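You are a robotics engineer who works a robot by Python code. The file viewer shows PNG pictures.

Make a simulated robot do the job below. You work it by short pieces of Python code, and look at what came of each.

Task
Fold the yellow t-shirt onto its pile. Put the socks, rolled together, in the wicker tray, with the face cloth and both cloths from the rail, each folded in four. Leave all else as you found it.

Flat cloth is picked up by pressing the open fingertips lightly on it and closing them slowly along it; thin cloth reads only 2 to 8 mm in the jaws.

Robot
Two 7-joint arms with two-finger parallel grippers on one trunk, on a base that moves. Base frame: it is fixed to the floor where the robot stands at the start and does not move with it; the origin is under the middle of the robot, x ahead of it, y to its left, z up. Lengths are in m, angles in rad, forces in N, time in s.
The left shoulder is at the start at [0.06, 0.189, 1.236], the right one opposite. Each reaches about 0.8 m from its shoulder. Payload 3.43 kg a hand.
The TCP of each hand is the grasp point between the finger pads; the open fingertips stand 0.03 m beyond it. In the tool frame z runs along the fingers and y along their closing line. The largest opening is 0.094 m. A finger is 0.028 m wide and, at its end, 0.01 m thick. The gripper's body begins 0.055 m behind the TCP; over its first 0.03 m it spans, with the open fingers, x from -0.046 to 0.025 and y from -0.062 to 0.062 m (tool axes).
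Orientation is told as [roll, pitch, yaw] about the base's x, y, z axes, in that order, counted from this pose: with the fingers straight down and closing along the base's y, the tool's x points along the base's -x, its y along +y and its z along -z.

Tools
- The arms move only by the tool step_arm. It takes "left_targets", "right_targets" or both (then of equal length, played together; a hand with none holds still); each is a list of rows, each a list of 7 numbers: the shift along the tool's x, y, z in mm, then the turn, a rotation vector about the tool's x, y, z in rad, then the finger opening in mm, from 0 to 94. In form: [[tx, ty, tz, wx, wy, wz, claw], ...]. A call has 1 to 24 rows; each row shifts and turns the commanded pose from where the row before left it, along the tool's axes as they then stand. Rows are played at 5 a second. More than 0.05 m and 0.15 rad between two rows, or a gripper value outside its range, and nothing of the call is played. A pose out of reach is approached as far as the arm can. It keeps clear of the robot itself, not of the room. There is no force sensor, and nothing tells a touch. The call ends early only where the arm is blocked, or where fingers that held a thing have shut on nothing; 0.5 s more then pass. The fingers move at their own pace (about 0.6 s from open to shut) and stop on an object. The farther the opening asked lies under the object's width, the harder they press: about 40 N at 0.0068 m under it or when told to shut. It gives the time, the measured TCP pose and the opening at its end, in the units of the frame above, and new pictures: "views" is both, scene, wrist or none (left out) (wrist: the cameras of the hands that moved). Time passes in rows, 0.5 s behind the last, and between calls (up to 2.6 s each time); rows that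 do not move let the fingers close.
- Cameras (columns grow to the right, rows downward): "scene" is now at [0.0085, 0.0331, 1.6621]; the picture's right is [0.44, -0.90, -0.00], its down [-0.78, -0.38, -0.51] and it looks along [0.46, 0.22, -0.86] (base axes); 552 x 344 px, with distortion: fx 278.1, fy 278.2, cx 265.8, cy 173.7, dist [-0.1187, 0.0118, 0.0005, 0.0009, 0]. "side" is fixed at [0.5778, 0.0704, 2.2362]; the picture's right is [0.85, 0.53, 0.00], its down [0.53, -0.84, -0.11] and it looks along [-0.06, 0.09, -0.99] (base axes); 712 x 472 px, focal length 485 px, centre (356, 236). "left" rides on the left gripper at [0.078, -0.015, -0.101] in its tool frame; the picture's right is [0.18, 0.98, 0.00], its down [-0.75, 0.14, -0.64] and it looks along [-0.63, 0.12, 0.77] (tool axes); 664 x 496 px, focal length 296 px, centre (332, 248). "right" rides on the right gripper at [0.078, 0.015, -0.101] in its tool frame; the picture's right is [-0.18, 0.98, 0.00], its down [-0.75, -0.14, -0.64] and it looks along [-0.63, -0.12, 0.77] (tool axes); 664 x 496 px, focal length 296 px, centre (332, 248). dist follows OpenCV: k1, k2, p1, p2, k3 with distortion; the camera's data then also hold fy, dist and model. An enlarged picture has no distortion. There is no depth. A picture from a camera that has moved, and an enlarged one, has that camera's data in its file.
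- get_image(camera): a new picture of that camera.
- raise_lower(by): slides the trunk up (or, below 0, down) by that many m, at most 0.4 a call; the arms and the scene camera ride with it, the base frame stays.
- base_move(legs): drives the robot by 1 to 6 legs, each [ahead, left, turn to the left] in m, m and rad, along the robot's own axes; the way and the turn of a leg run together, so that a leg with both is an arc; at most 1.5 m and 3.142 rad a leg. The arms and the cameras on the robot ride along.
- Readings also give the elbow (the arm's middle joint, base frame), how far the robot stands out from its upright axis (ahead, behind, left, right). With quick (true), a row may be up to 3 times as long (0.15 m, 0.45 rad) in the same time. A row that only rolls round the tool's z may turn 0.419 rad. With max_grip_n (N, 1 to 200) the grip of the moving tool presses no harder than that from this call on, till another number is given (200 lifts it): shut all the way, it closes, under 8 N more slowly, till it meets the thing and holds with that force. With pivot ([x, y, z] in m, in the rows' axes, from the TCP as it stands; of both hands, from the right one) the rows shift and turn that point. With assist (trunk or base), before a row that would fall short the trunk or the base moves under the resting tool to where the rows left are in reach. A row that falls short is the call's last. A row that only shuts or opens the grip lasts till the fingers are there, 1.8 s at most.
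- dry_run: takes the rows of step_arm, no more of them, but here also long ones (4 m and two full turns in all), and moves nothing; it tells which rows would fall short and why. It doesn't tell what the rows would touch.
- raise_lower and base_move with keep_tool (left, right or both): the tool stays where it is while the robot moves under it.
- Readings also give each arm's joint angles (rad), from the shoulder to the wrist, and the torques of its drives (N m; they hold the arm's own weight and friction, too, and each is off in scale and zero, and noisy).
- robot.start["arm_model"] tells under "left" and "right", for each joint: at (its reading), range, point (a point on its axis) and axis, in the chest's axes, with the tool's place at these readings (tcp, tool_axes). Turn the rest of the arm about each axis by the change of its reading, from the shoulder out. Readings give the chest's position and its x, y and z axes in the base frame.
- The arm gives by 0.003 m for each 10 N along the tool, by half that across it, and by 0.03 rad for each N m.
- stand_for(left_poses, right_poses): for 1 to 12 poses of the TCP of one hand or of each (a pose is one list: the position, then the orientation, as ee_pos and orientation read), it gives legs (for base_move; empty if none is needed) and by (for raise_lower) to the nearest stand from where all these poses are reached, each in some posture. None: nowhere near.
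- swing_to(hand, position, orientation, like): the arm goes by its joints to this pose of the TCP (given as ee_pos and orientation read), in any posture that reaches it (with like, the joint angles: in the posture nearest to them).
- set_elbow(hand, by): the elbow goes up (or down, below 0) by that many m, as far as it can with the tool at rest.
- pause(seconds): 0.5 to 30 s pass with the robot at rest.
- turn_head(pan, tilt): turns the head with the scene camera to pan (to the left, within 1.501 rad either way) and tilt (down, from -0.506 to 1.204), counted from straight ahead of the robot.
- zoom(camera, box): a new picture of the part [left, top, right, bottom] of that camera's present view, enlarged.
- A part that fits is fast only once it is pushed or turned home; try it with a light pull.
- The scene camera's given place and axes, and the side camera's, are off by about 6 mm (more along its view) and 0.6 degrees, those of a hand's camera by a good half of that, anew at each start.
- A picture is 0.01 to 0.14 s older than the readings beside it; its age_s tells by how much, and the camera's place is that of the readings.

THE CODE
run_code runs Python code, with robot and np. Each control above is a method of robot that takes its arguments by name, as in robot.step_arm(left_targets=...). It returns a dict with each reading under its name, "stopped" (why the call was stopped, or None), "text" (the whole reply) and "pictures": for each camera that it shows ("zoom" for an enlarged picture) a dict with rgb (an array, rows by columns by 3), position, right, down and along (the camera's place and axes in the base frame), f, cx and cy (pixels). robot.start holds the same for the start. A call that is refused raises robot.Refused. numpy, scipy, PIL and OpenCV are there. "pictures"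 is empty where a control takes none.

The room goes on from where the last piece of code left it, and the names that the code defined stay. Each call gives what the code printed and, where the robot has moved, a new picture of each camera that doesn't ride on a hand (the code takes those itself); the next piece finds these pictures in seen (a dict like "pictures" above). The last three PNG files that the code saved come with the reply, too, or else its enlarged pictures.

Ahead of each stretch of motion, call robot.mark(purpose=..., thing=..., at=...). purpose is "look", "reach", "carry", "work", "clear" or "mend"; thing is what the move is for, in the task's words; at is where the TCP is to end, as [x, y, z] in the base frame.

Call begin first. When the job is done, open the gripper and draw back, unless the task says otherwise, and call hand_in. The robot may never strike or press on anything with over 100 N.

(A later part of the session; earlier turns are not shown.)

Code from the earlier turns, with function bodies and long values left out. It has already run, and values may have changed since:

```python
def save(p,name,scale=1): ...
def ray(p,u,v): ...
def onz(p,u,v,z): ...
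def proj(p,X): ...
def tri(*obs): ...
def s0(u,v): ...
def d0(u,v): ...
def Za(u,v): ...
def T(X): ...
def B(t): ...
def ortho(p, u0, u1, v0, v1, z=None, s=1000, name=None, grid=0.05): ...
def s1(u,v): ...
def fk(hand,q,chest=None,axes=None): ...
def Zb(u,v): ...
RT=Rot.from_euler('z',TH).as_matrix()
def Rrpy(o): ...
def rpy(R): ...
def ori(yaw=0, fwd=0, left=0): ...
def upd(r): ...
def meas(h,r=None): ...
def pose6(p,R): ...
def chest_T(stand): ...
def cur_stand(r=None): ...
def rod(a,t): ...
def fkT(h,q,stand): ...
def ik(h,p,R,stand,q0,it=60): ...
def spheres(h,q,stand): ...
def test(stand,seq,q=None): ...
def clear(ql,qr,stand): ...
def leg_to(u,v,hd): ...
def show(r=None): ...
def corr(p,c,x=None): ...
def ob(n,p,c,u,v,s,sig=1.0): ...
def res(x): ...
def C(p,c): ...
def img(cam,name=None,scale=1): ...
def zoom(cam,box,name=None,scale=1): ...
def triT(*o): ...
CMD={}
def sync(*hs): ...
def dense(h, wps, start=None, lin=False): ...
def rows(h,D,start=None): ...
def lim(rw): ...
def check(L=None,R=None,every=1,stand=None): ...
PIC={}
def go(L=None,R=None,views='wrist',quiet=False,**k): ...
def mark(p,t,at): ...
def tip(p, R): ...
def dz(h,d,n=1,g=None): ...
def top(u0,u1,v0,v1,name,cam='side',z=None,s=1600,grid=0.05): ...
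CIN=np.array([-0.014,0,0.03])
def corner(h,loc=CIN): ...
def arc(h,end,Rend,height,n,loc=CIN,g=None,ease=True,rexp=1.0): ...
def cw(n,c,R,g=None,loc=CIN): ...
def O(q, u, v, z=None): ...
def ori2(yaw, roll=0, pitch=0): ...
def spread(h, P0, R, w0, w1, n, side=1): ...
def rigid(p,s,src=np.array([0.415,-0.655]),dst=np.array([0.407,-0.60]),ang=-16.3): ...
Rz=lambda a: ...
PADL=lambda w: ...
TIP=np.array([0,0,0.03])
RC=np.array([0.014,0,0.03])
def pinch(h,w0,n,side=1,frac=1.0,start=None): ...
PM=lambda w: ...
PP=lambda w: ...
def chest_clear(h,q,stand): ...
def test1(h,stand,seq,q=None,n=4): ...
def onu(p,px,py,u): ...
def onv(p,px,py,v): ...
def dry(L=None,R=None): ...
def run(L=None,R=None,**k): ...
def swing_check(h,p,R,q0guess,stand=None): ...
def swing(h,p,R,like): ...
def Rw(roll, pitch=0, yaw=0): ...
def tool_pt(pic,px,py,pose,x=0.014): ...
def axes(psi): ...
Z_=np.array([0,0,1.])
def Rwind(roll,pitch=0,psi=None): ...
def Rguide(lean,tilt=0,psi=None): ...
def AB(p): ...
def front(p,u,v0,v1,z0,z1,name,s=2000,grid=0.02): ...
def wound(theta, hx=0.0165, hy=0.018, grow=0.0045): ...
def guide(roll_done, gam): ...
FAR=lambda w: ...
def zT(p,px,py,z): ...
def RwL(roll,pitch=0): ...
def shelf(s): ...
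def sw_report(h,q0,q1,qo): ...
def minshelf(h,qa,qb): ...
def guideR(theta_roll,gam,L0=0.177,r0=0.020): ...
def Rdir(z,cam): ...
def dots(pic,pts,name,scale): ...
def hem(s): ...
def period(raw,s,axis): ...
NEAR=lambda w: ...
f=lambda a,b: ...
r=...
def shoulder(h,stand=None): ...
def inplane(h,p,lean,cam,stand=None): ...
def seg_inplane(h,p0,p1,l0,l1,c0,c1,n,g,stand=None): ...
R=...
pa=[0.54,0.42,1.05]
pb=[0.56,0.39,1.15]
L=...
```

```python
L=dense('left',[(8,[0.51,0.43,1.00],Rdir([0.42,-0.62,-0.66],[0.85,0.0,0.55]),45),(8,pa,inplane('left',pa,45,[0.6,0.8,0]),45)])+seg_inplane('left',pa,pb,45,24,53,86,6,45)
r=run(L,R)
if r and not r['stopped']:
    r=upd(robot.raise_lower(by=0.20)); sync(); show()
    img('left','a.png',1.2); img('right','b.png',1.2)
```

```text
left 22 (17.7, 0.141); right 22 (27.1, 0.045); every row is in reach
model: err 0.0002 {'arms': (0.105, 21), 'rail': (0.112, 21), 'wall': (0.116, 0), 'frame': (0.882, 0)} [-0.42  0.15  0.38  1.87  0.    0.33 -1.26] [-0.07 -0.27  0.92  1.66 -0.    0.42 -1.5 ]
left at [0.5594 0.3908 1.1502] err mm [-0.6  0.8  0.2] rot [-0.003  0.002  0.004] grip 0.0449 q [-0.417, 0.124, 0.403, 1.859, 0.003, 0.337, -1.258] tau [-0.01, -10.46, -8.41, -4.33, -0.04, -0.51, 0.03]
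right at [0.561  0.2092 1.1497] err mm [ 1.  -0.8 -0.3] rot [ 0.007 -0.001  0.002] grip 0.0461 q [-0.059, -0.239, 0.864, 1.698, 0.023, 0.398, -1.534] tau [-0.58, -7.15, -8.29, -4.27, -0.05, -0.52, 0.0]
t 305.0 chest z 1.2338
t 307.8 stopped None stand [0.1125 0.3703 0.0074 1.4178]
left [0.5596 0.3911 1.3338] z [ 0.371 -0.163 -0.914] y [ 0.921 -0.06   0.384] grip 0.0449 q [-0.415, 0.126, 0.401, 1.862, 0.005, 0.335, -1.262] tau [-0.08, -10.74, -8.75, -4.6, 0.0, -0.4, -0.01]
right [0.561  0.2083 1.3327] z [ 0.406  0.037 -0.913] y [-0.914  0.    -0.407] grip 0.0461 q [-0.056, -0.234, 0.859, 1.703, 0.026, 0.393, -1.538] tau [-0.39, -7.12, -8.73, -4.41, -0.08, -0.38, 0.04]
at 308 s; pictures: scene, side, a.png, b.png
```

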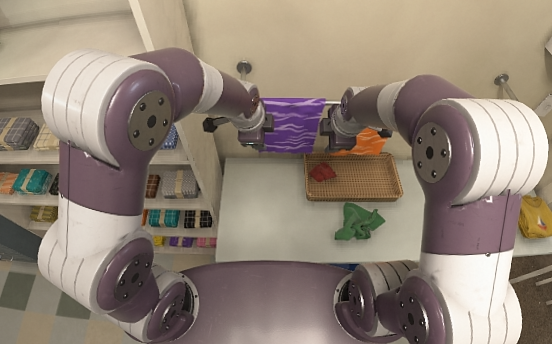

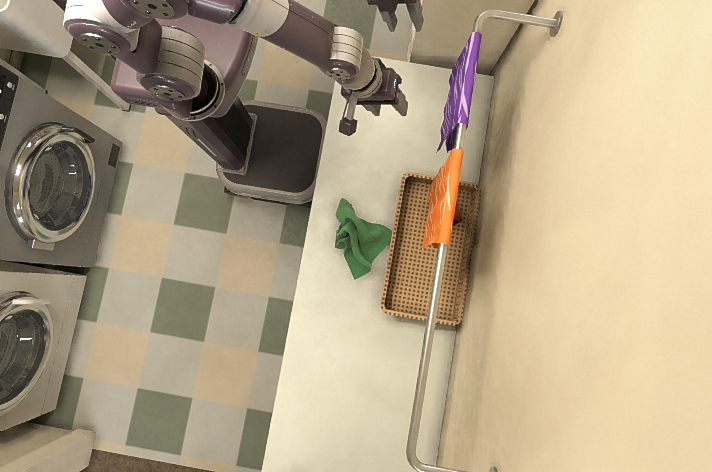

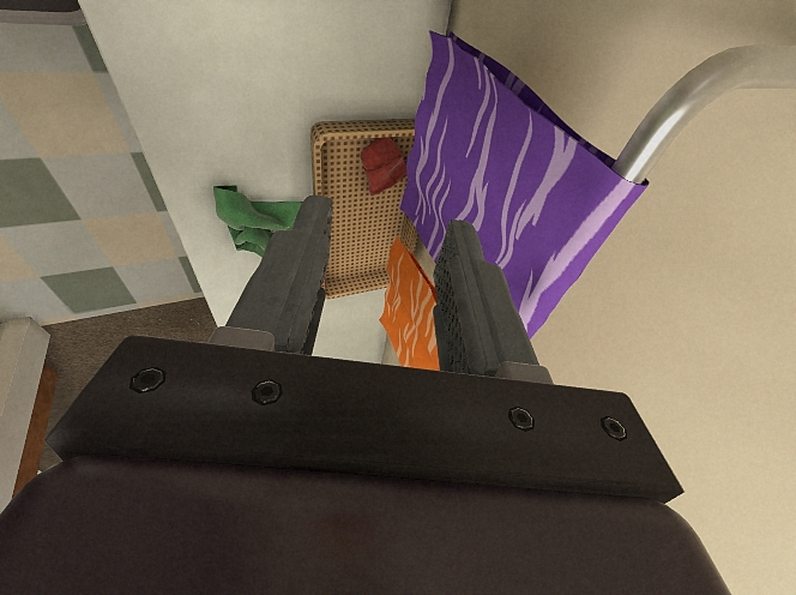

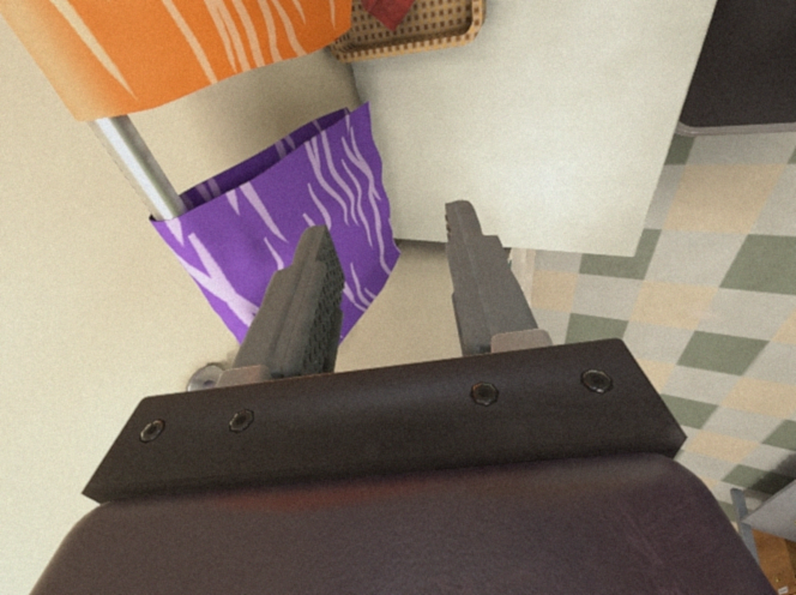

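```python
pl0=img('left'); pr0=img('right')
RLr=ori(-90,19,0); RRr=ori(90,19,0)
AXR=np.array([0.712,0,1.298]); zt_=RLr[:,2]
cL=AXR+[0,0.377,0]-0.030*zt_; cR=AXR+[0,0.222,0]-0.030*zt_
L=dense('left',[cw(4,[0.645,0.381,1.337],ori(-90,21,-3),45,TIP),cw(4,cL,RLr,44,TIP)])
R=dense('right',[cw(4,[0.645,0.218,1.337],ori(90,21,0),45,TIP),cw(4,cR,RRr,44,TIP)])
r=run(L,R)
save(PIC['left'],'a.png',1.4); save(PIC['right'],'b.png',1.4)
```

```text
left 8 (23.7, 0.034); right 8 (23.6, 0.016); every row is in reach
model: err 0.0 {'arms': (0.069, 7), 'rail': (0.019, 7), 'wall': (0.126, 7), 'frame': (1.05, 0)} [-0.39  0.64  0.16  1.22 -0.16  0.83 -1.1 ] [-0.08  0.33  0.59  1.12 -0.04  0.78 -1.46]
left at [0.6919 0.3759 1.3558] err mm [-0.5 -1.1  1.1] rot [-0.    -0.003 -0.006] grip 0.0449 q [-0.391, 0.616, 0.175, 1.23, -0.169, 0.813, -1.094] tau [0.12, -15.58, -9.68, -5.29, -0.15, -0.43, 0.0]
right at [0.6915 0.2222 1.3556] err mm [-1.   0.2  0.9] rot [-0.002 -0.001 -0.   ] grip 0.0461 q [-0.084, 0.325, 0.56, 1.166, -0.045, 0.759, -1.452] tau [-0.4, -12.31, -9.75, -5.0, -0.11, -0.45, 0.01]
t 310.1 chest z 1.4201
at 310 s; pictures: scene, side, a.png, b.png
```

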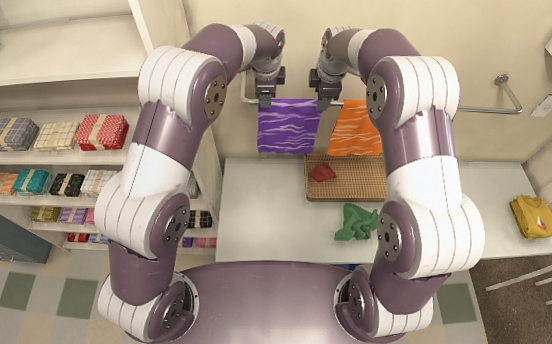

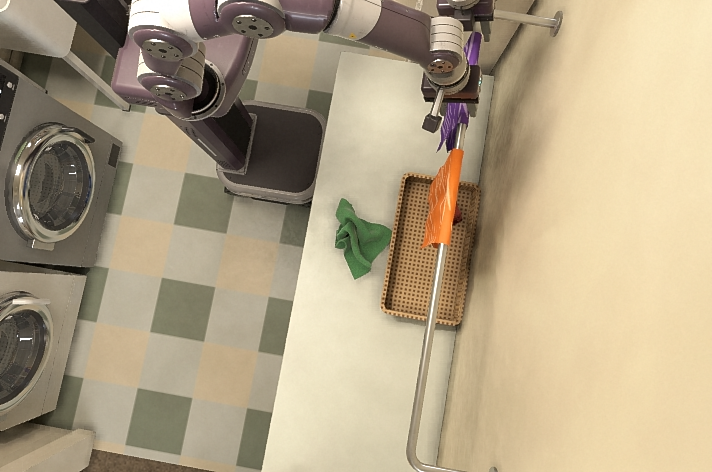

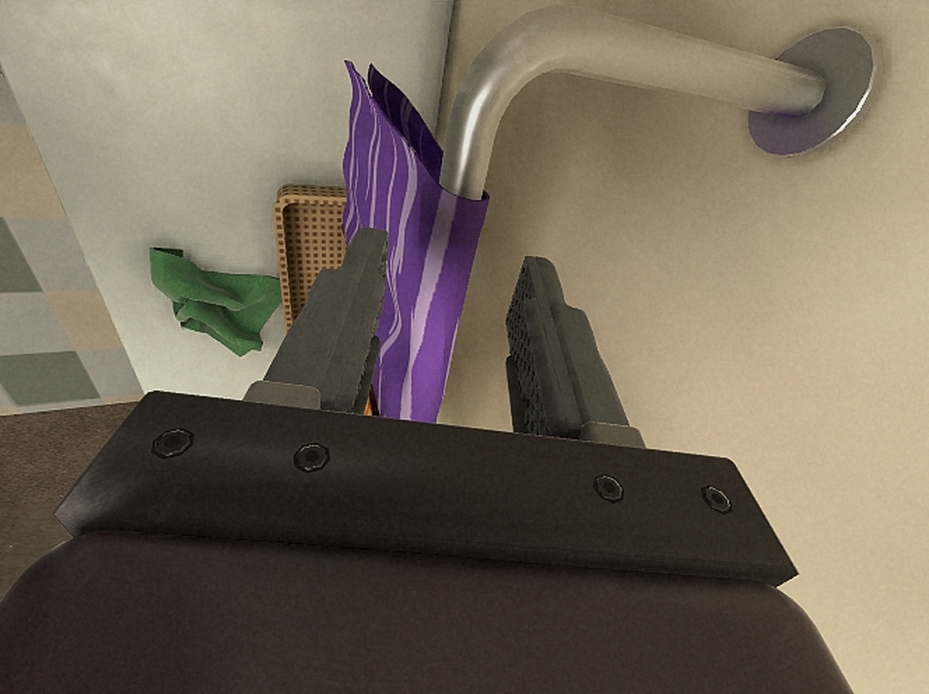

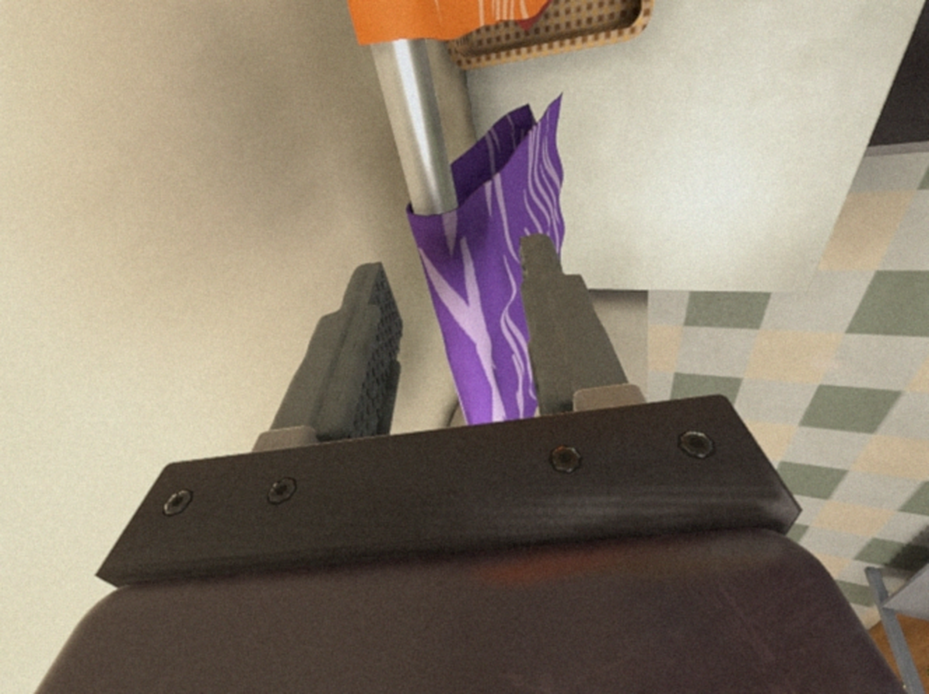

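```python
def uz_line(p,px,py):
    o,d=ray(p,px,py); o=T(o); d=RT.T@d; return o[[0,2]],d[[0,2]]/np.linalg.norm(d[[0,2]])
def uz_tri(a,b):
    (o1,d1),(o2,d2)=uz_line(*a),uz_line(*b); t=np.linalg.solve(np.stack([d1,-d2],1),o2-o1); return (o1+d1*t[0]).round(4)
pl1,pr1=PIC['left'],PIC['right']
print('rail L',uz_tri((pl0,636/1.2,160/1.2),(pl1,463/1.4,175/1.4)))
print('rail R',uz_tri((pr0,141/1.2,165/1.2),(pr1,416/1.4,120/1.4)))
print('hem L front',triT((pl0,430/1.2,31/1.2),(pl1,346/1.4,60/1.4)),'back',triT((pl0,449/1.2,32/1.2),(pl1,372/1.4,64/1.4)))
print('hem R front',triT((pr0,369/1.2,101/1.2),(pr1,562/1.4,93/1.4)),'back',triT((pr0,347/1.2,108/1.2),(pr1,528/1.4,104/1.4)))
print('edge L',zT(pl1,462/1.4,197/1.4,1.308),'edge R',zT(pr1,430/1.4,214/1.4,1.308))
print('dia',np.linalg.norm(zT(pr1,389/1.4,120/1.4,1.298)-zT(pr1,441/1.4,112/1.4,1.298)))
```

```text
rail L [0.7117 1.2955]
rail R [0.7139 1.303 ]
hem L front (array([0.6967, 0.401 , 1.0636]), [0.0004, 0.0004]) back (array([0.7161, 0.401 , 1.0635]), [0.0005, 0.0005])
hem R front (array([0.7019, 0.2106, 1.0754]), [0.0005, 0.0005]) back (array([0.7285, 0.2147, 1.0762]), [0.0004, 0.0004])
edge L [0.7077 0.3984 1.308 ] edge R [0.7146 0.2039 1.308 ]
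dia 0.02070024154448439
at 310 s; pictures: none, as the robot has not moved
```

```python
RLr=ori(-90,13,0); RRr=ori(90,13,0); zt_=RLr[:,2]
axL=np.array([0.7117,0.380,1.2955]); axR=np.array([0.7139,0.222,1.303])
mark('reach','purple cloth',axL-0.023*zt_)
L=dense('left',[cw(2,axL-0.012*zt_,RLr,42,TIP),cw(2,axL+0.007*zt_,RLr,38,TIP),(1,None,None,0)],lin=True)
R=dense('right',[cw(2,axR-0.012*zt_,RRr,42,TIP),cw(2,axR+0.007*zt_,RRr,38,TIP),(1,None,None,0)],lin=True)
r=run(L,R,max_grip_n=12)
save(PIC['left'],'a.png',1.2); save(PIC['right'],'b.png',1.2)
```

```text
left 5 (10.5, 0.052); right 5 (9.5, 0.052); every row is in reach
model: err 0.0015 {'arms': (0.071, 0), 'rail': (-0.02, 3), 'wall': (0.101, 3), 'frame': (1.059, 0)} [-0.36  0.96 -0.21  1.27 -0.1   0.91 -1.17] [-0.08  0.53  0.49  1.01 -0.02  0.89 -1.47]
left at [0.7086 0.3794 1.3182] err mm [ 2.  -0.6  0.3] rot [ 0.005  0.003 -0.001] grip 0.0205 q [-0.363, 0.785, 0.133, 1.079, -0.105, 0.932, -1.162] tau [-1.39, -17.31, -10.07, -4.88, 0.28, -0.1, 0.1]
right at [0.7109 0.2222 1.3266] err mm [2.2 0.2 1.2] rot [ 0.     0.002 -0.002] grip 0.0205 q [-0.075, 0.515, 0.483, 1.025, -0.024, 0.892, -1.473] tau [-1.48, -13.68, -8.44, -3.15, 0.16, 0.7, 0.05]
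t 312.7 chest z 1.4202
at 313 s; pictures: scene, side, a.png, b.png
```

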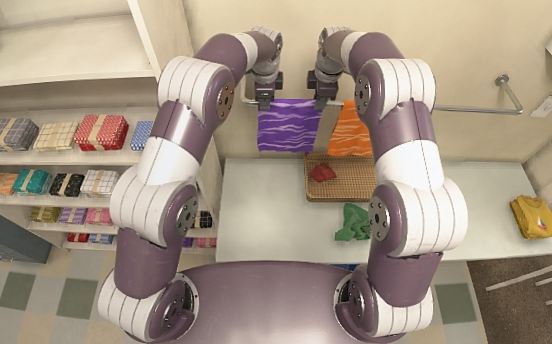

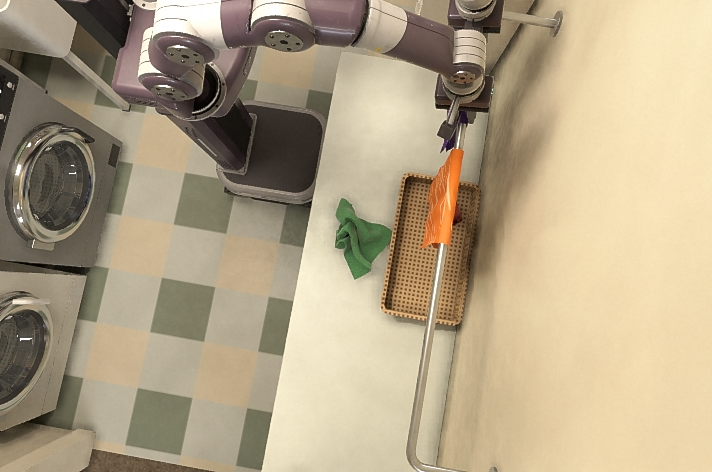

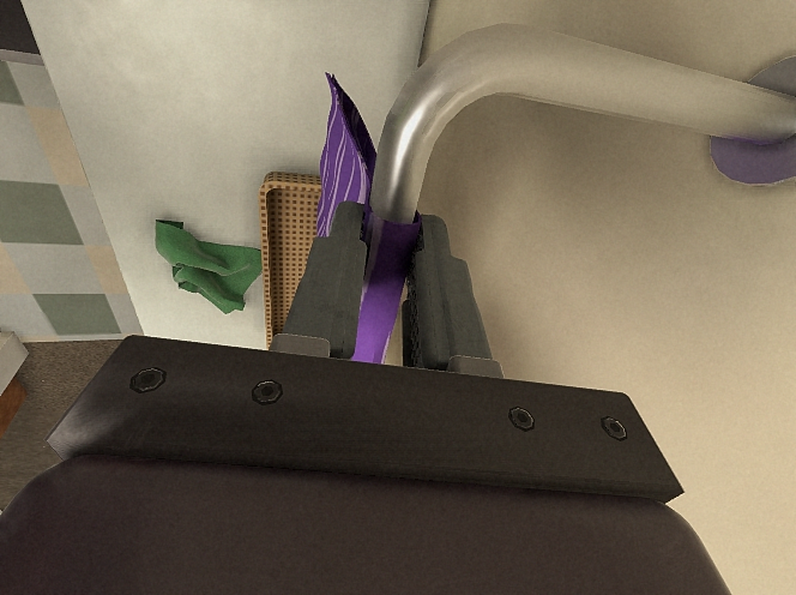

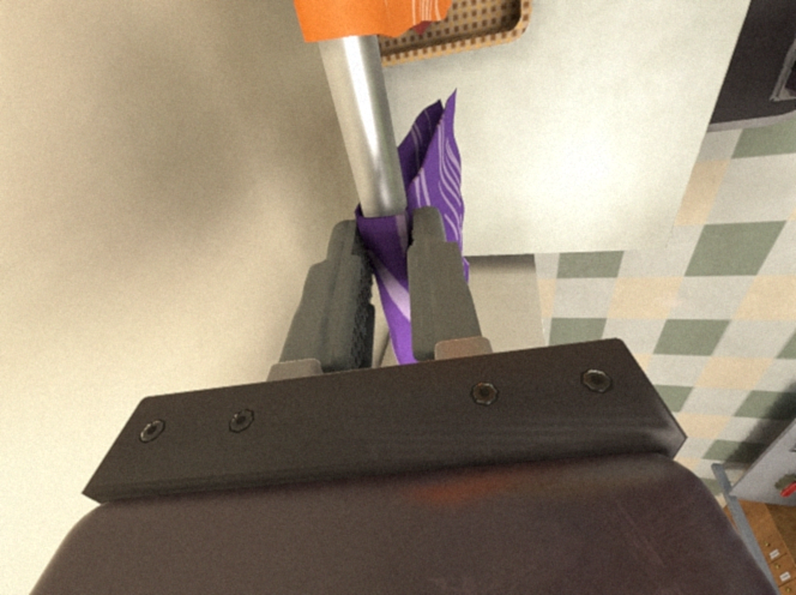

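```python
mark('work','purple cloth',CMD['left'][0]-0.03*zt_)
L=dense('left',[(1,CMD['left'][0]+[0.0025,0,0]-0.003*zt_,None,0),(8,CMD['left'][0]+[0.0025,0,0]-0.024*zt_,None,0),(3,CMD['left'][0]+[0.002,0,0]-0.028*zt_,None,0)],lin=True)
R=dense('right',[(1,CMD['right'][0]+[0.0025,0,0]-0.003*zt_,None,0),(8,CMD['right'][0]+[0.0025,0,0]-0.024*zt_,None,0),(3,CMD['right'][0]+[0.002,0,0]-0.028*zt_,None,0)],lin=True)
r=run(L,R)
save(PIC['left'],'a.png',1.2); save(PIC['right'],'b.png',1.2); zoom('scene',[235,70,355,170],'c.png',1.6)
```

```text
left 12 (3.4, 0.0); right 12 (3.4, 0.0); every row is in reach
model: err 0.0034 {'arms': (0.072, 0), 'rail': (-0.018, 0), 'wall': (0.099, 0), 'frame': (1.059, 0)} [-0.36  0.9  -0.21  1.31 -0.1   0.93 -1.17] [-0.08  0.5   0.42  1.07 -0.02  0.93 -1.47]
left at [0.7003 0.3804 1.3439] err mm [-1.9  0.4 -1.3] rot [-0.002 -0.    -0.004] grip 0.0067 q [-0.363, 0.738, 0.122, 1.098, -0.093, 0.97, -1.173] tau [-0.05, -16.59, -10.48, -4.98, -0.07, -0.21, 0.03]
right at [0.7038 0.2226 1.354 ] err mm [-0.7  0.6  1.3] rot [-0.004  0.002 -0.   ] grip 0.005 q [-0.079, 0.476, 0.459, 1.031, -0.028, 0.948, -1.471] tau [-0.57, -13.55, -10.23, -5.24, -0.11, -0.17, 0.04]
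t 316.2 chest z 1.4201
at 317 s; pictures: scene, side, a.png, b.png, c.png
```

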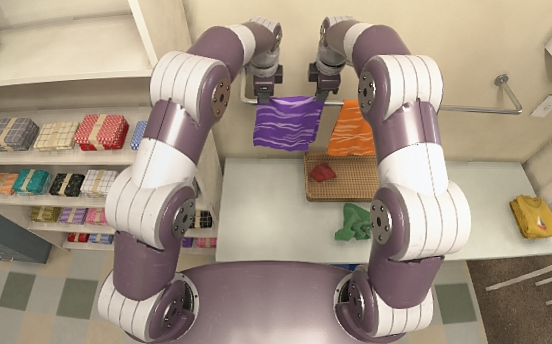

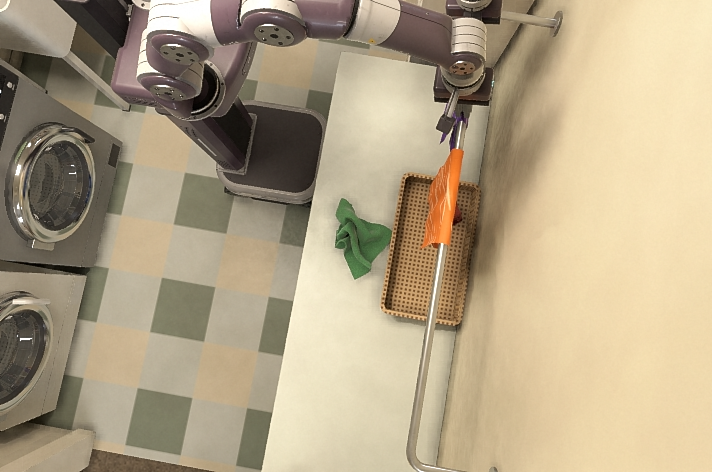

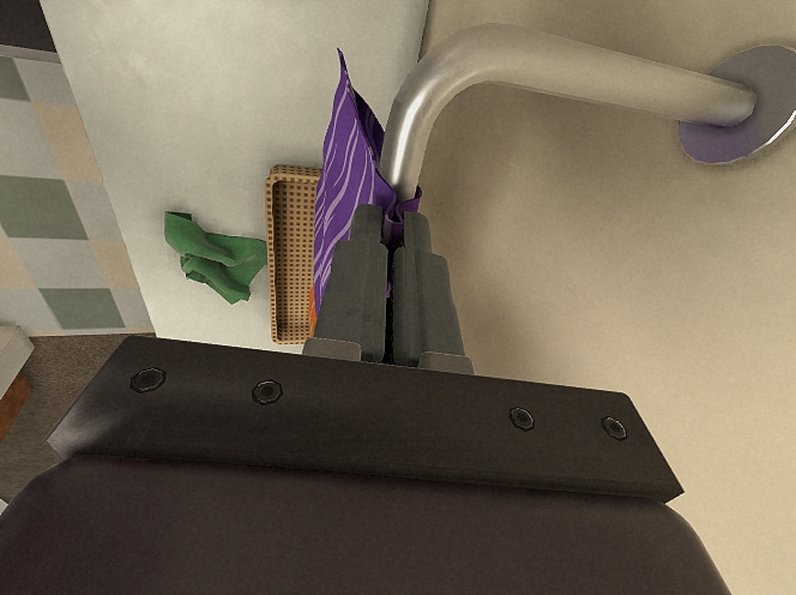

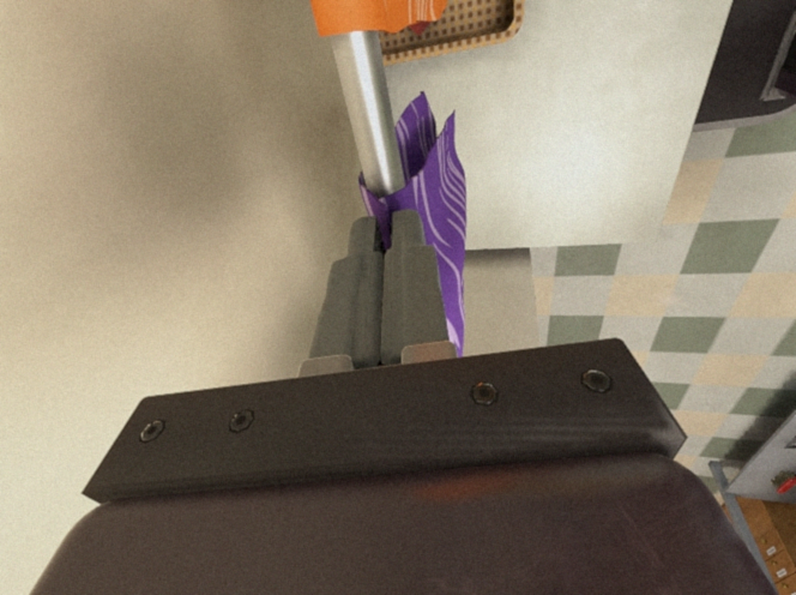

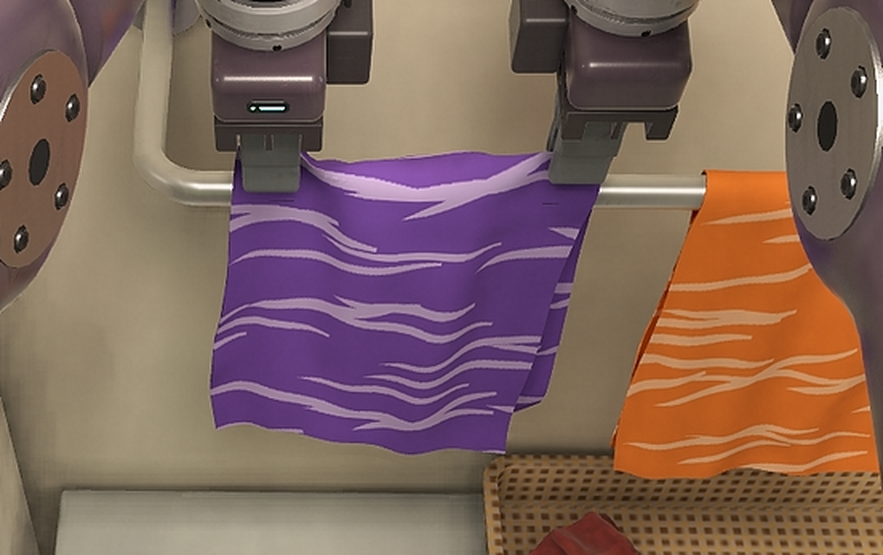

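```python
zs=zoom('scene',[235,70,355,170]); 
zl=zoom('left',[250,20,390,220],'a.png',1.4); zr=zoom('right',[280,60,420,230],'b.png',1.4)
zt=zoom('side',[425,80,485,170],'c.png',1.4)
```

```text
at 317 s; pictures: a.png, b.png, c.png
```

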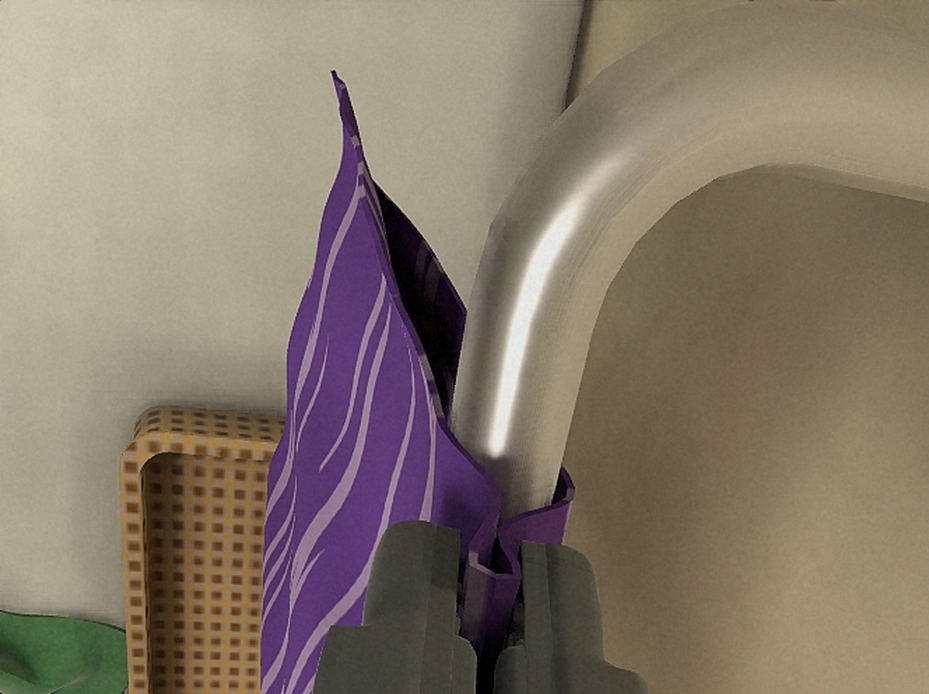

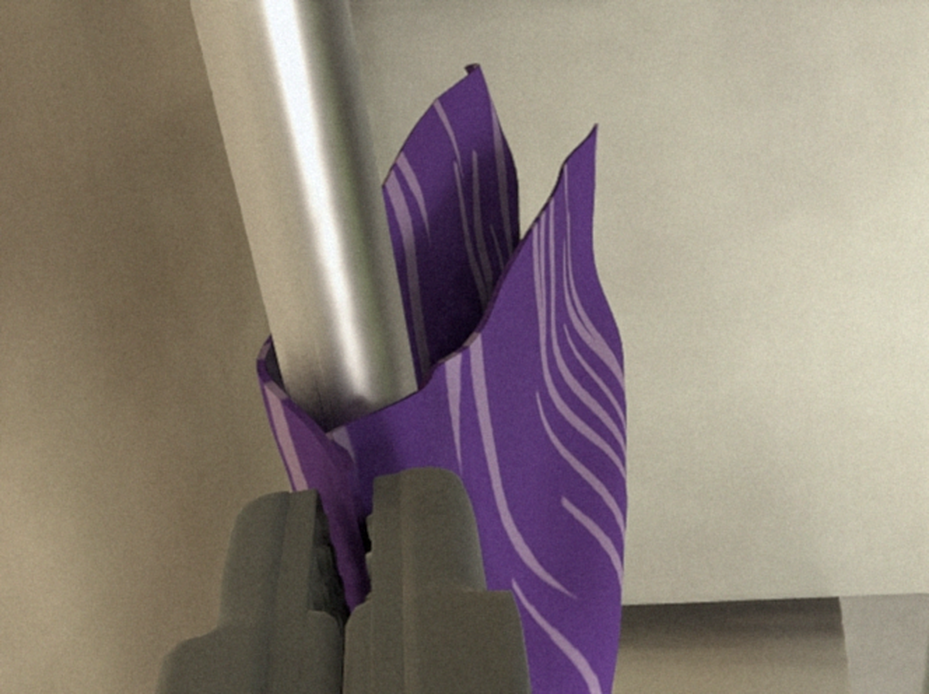

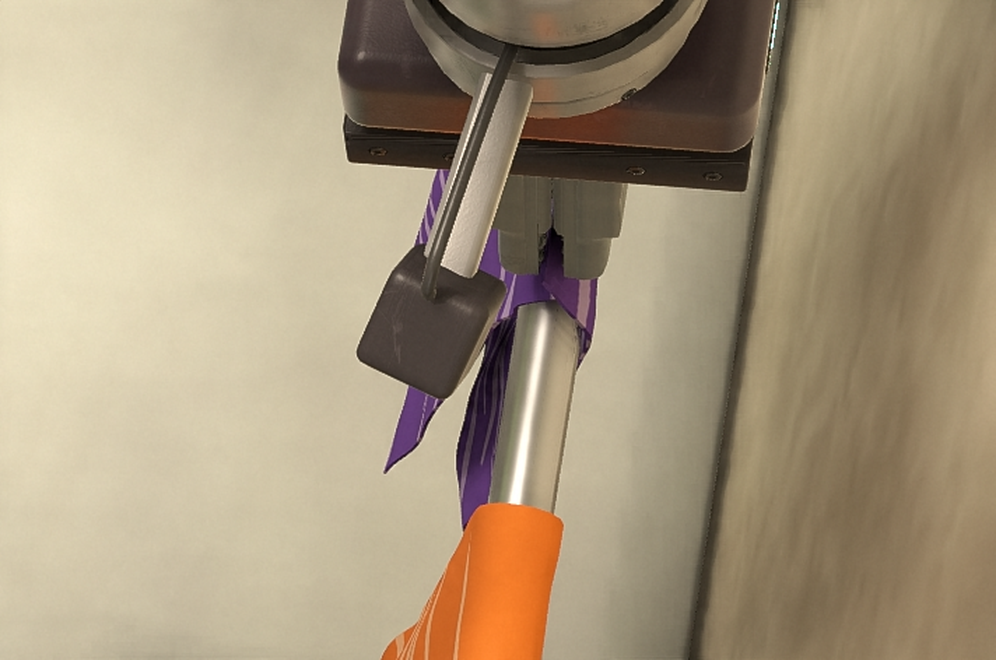

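```python
print('FR',triT((zs,503/1.6,452/1.6),(zr,597/1.4,125/1.4)))
print('BR',triT((zs,540/1.6,402/1.6),(zr,477/1.4,66/1.4)))
print('FL',triT((zs,216/1.6,428/1.6),(zl,333/1.4,71/1.4)))
print(corner('left',TIP),corner('right',TIP))
zoom('scene',[295,80,335,125],'a.png',1.6); zoom('scene',[245,80,285,125],'b.png',1.6)
```

```text
FR (array([0.7049, 0.2294, 1.0795]), [0.0013, 0.0013])
BR (array([0.7317, 0.2065, 1.0987]), [0.002, 0.002])
FL (array([0.705 , 0.4168, 1.1004]), [0.0023, 0.0023])
[0.7071 0.3803 1.3147] [0.7105 0.2224 1.3248]
at 317 s; pictures: a.png, b.png
```

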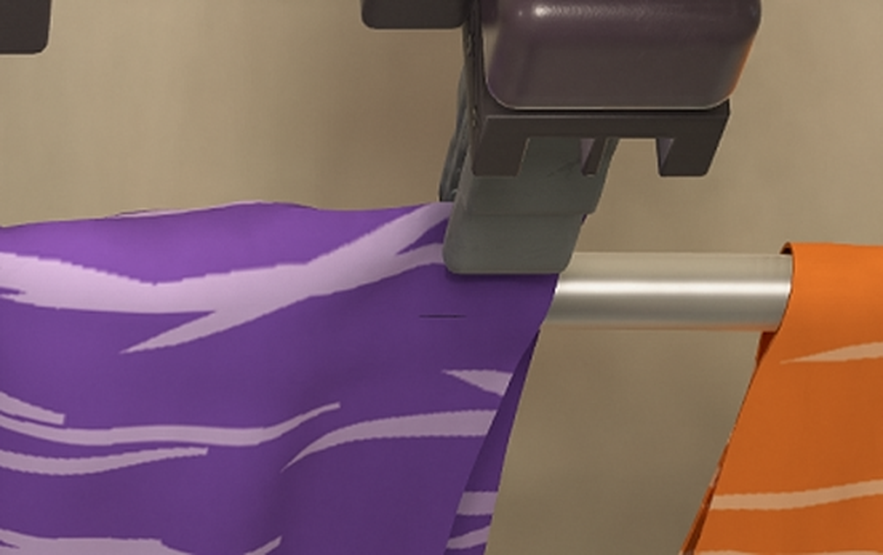

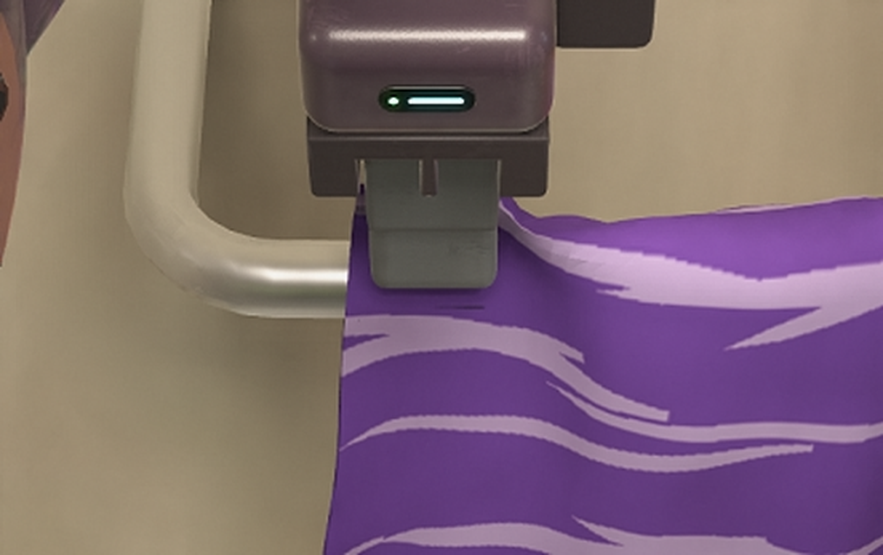

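```python
mark('carry','purple cloth',[0.56,0.38,1.30])
def both(n,u,z,lean,vl=0.380,vr=0.222,dzr=0.007):
    return cw(n,[u,vl,z],ori(-90,lean,-lean*0.25),0,TIP),cw(n,[u+0.002,vr,z+dzr],ori(90,lean,0),0,TIP)
sync()
w=[both(5,0.69,1.41,30),both(5,0.645,1.50,52),both(4,0.59,1.505,52),both(6,0.58,1.33,35)]
w=[(cw(a[0],a[1]+a[2]@TIP,ori(-90,l,0),0,TIP),b) for (a,b),l in zip(w,(30,52,52,35))]
L=dense('left',[a for a,b in w]); R=dense('right',[b for a,b in w])
r=run(L,R,max_grip_n=25)
if r: zoom('scene',[215,70,375,220],'c.png',1.6); save(PIC['left'],'a.png',1.2); save(PIC['right'],'b.png',1.2)
```

```text
left 20 (44.3, 0.077); right 20 (44.3, 0.077); every row is in reach
model: err 0.0001 {'arms': (0.072, 0), 'rail': (0.026, 0), 'wall': (0.114, 0), 'frame': (1.059, 1)} [-0.58  0.01  0.57  1.81 -0.96  0.39 -0.15] [-0.14 -0.12  0.51  2.04 -0.68  0.14 -0.77]
left at [0.5625 0.3793 1.3562] err mm [-0.3 -0.7  1.6] rot [0.005 0.002 0.003] grip 0.0068 q [-0.59, 0.162, 0.278, 1.984, -1.059, 0.377, -0.045] tau [-0.21, -10.16, -7.79, -4.5, -0.25, -0.02, 0.02]
right at [0.5669 0.2226 1.361 ] err mm [ 2.1  0.6 -0.6] rot [ 0.     0.002 -0.004] grip 0.0024 q [-0.141, -0.031, 0.372, 2.114, -0.808, 0.12, -0.642] tau [-0.29, -7.13, -6.82, -4.49, -0.18, -0.36, 0.04]
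t 321.8 chest z 1.4201
at 322 s; pictures: scene, side, c.png, a.png, b.png
```

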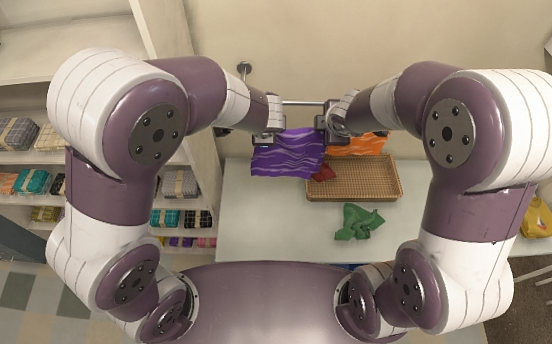

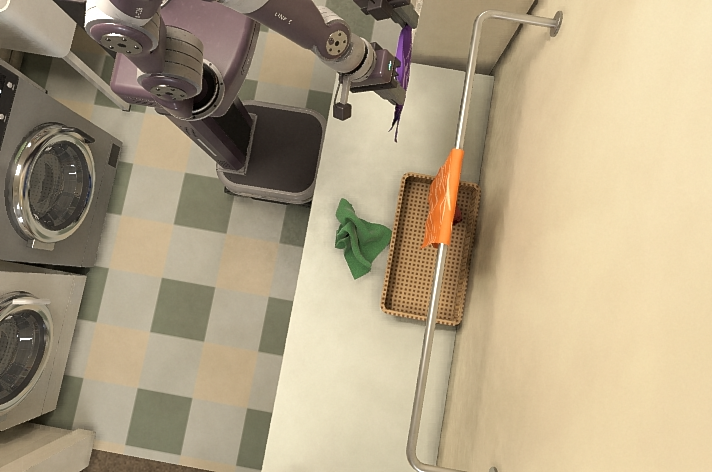

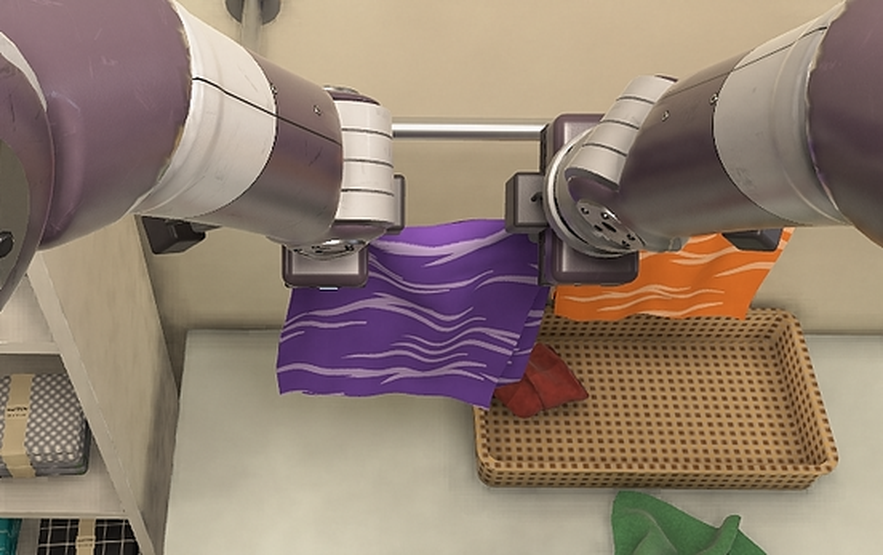

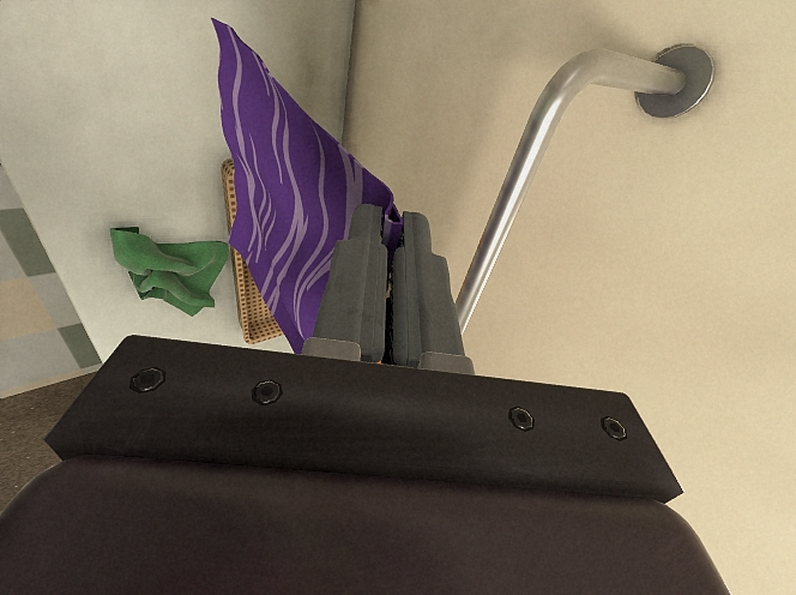

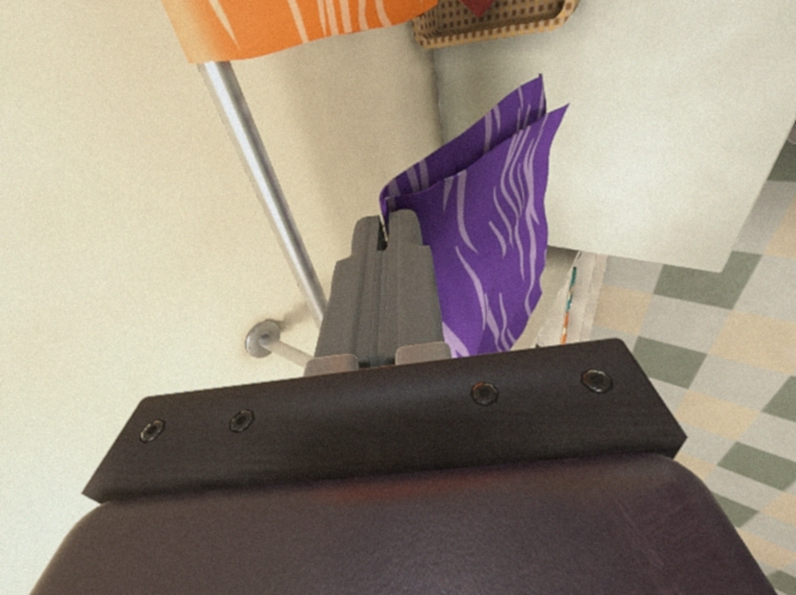

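```python
print(TIP,RC,CIN)
show()
img('scene','s.png',2); img('side','t.png',1.5)
```

```text
[0.   0.   0.03] [0.014 0.    0.03 ] [-0.014  0.     0.03 ]
t 321.8 stopped None stand [0.1122 0.3702 0.0074 1.4201]
left [0.5625 0.3793 1.3562] z [ 0.572  0.006 -0.82 ] y [ 0.82  -0.     0.572] grip 0.0068 q [-0.59, 0.162, 0.278, 1.984, -1.059, 0.377, -0.045] tau [-0.21, -10.16, -7.79, -4.5, -0.25, -0.02, 0.02]
right [0.5669 0.2226 1.361 ] z [ 0.572 -0.003 -0.82 ] y [-0.82   0.004 -0.572] grip 0.0024 q [-0.141, -0.031, 0.372, 2.114, -0.808, 0.12, -0.642] tau [-0.29, -7.13, -6.82, -4.49, -0.18, -0.36, 0.04]
at 324 s; pictures: s.png, t.png
```

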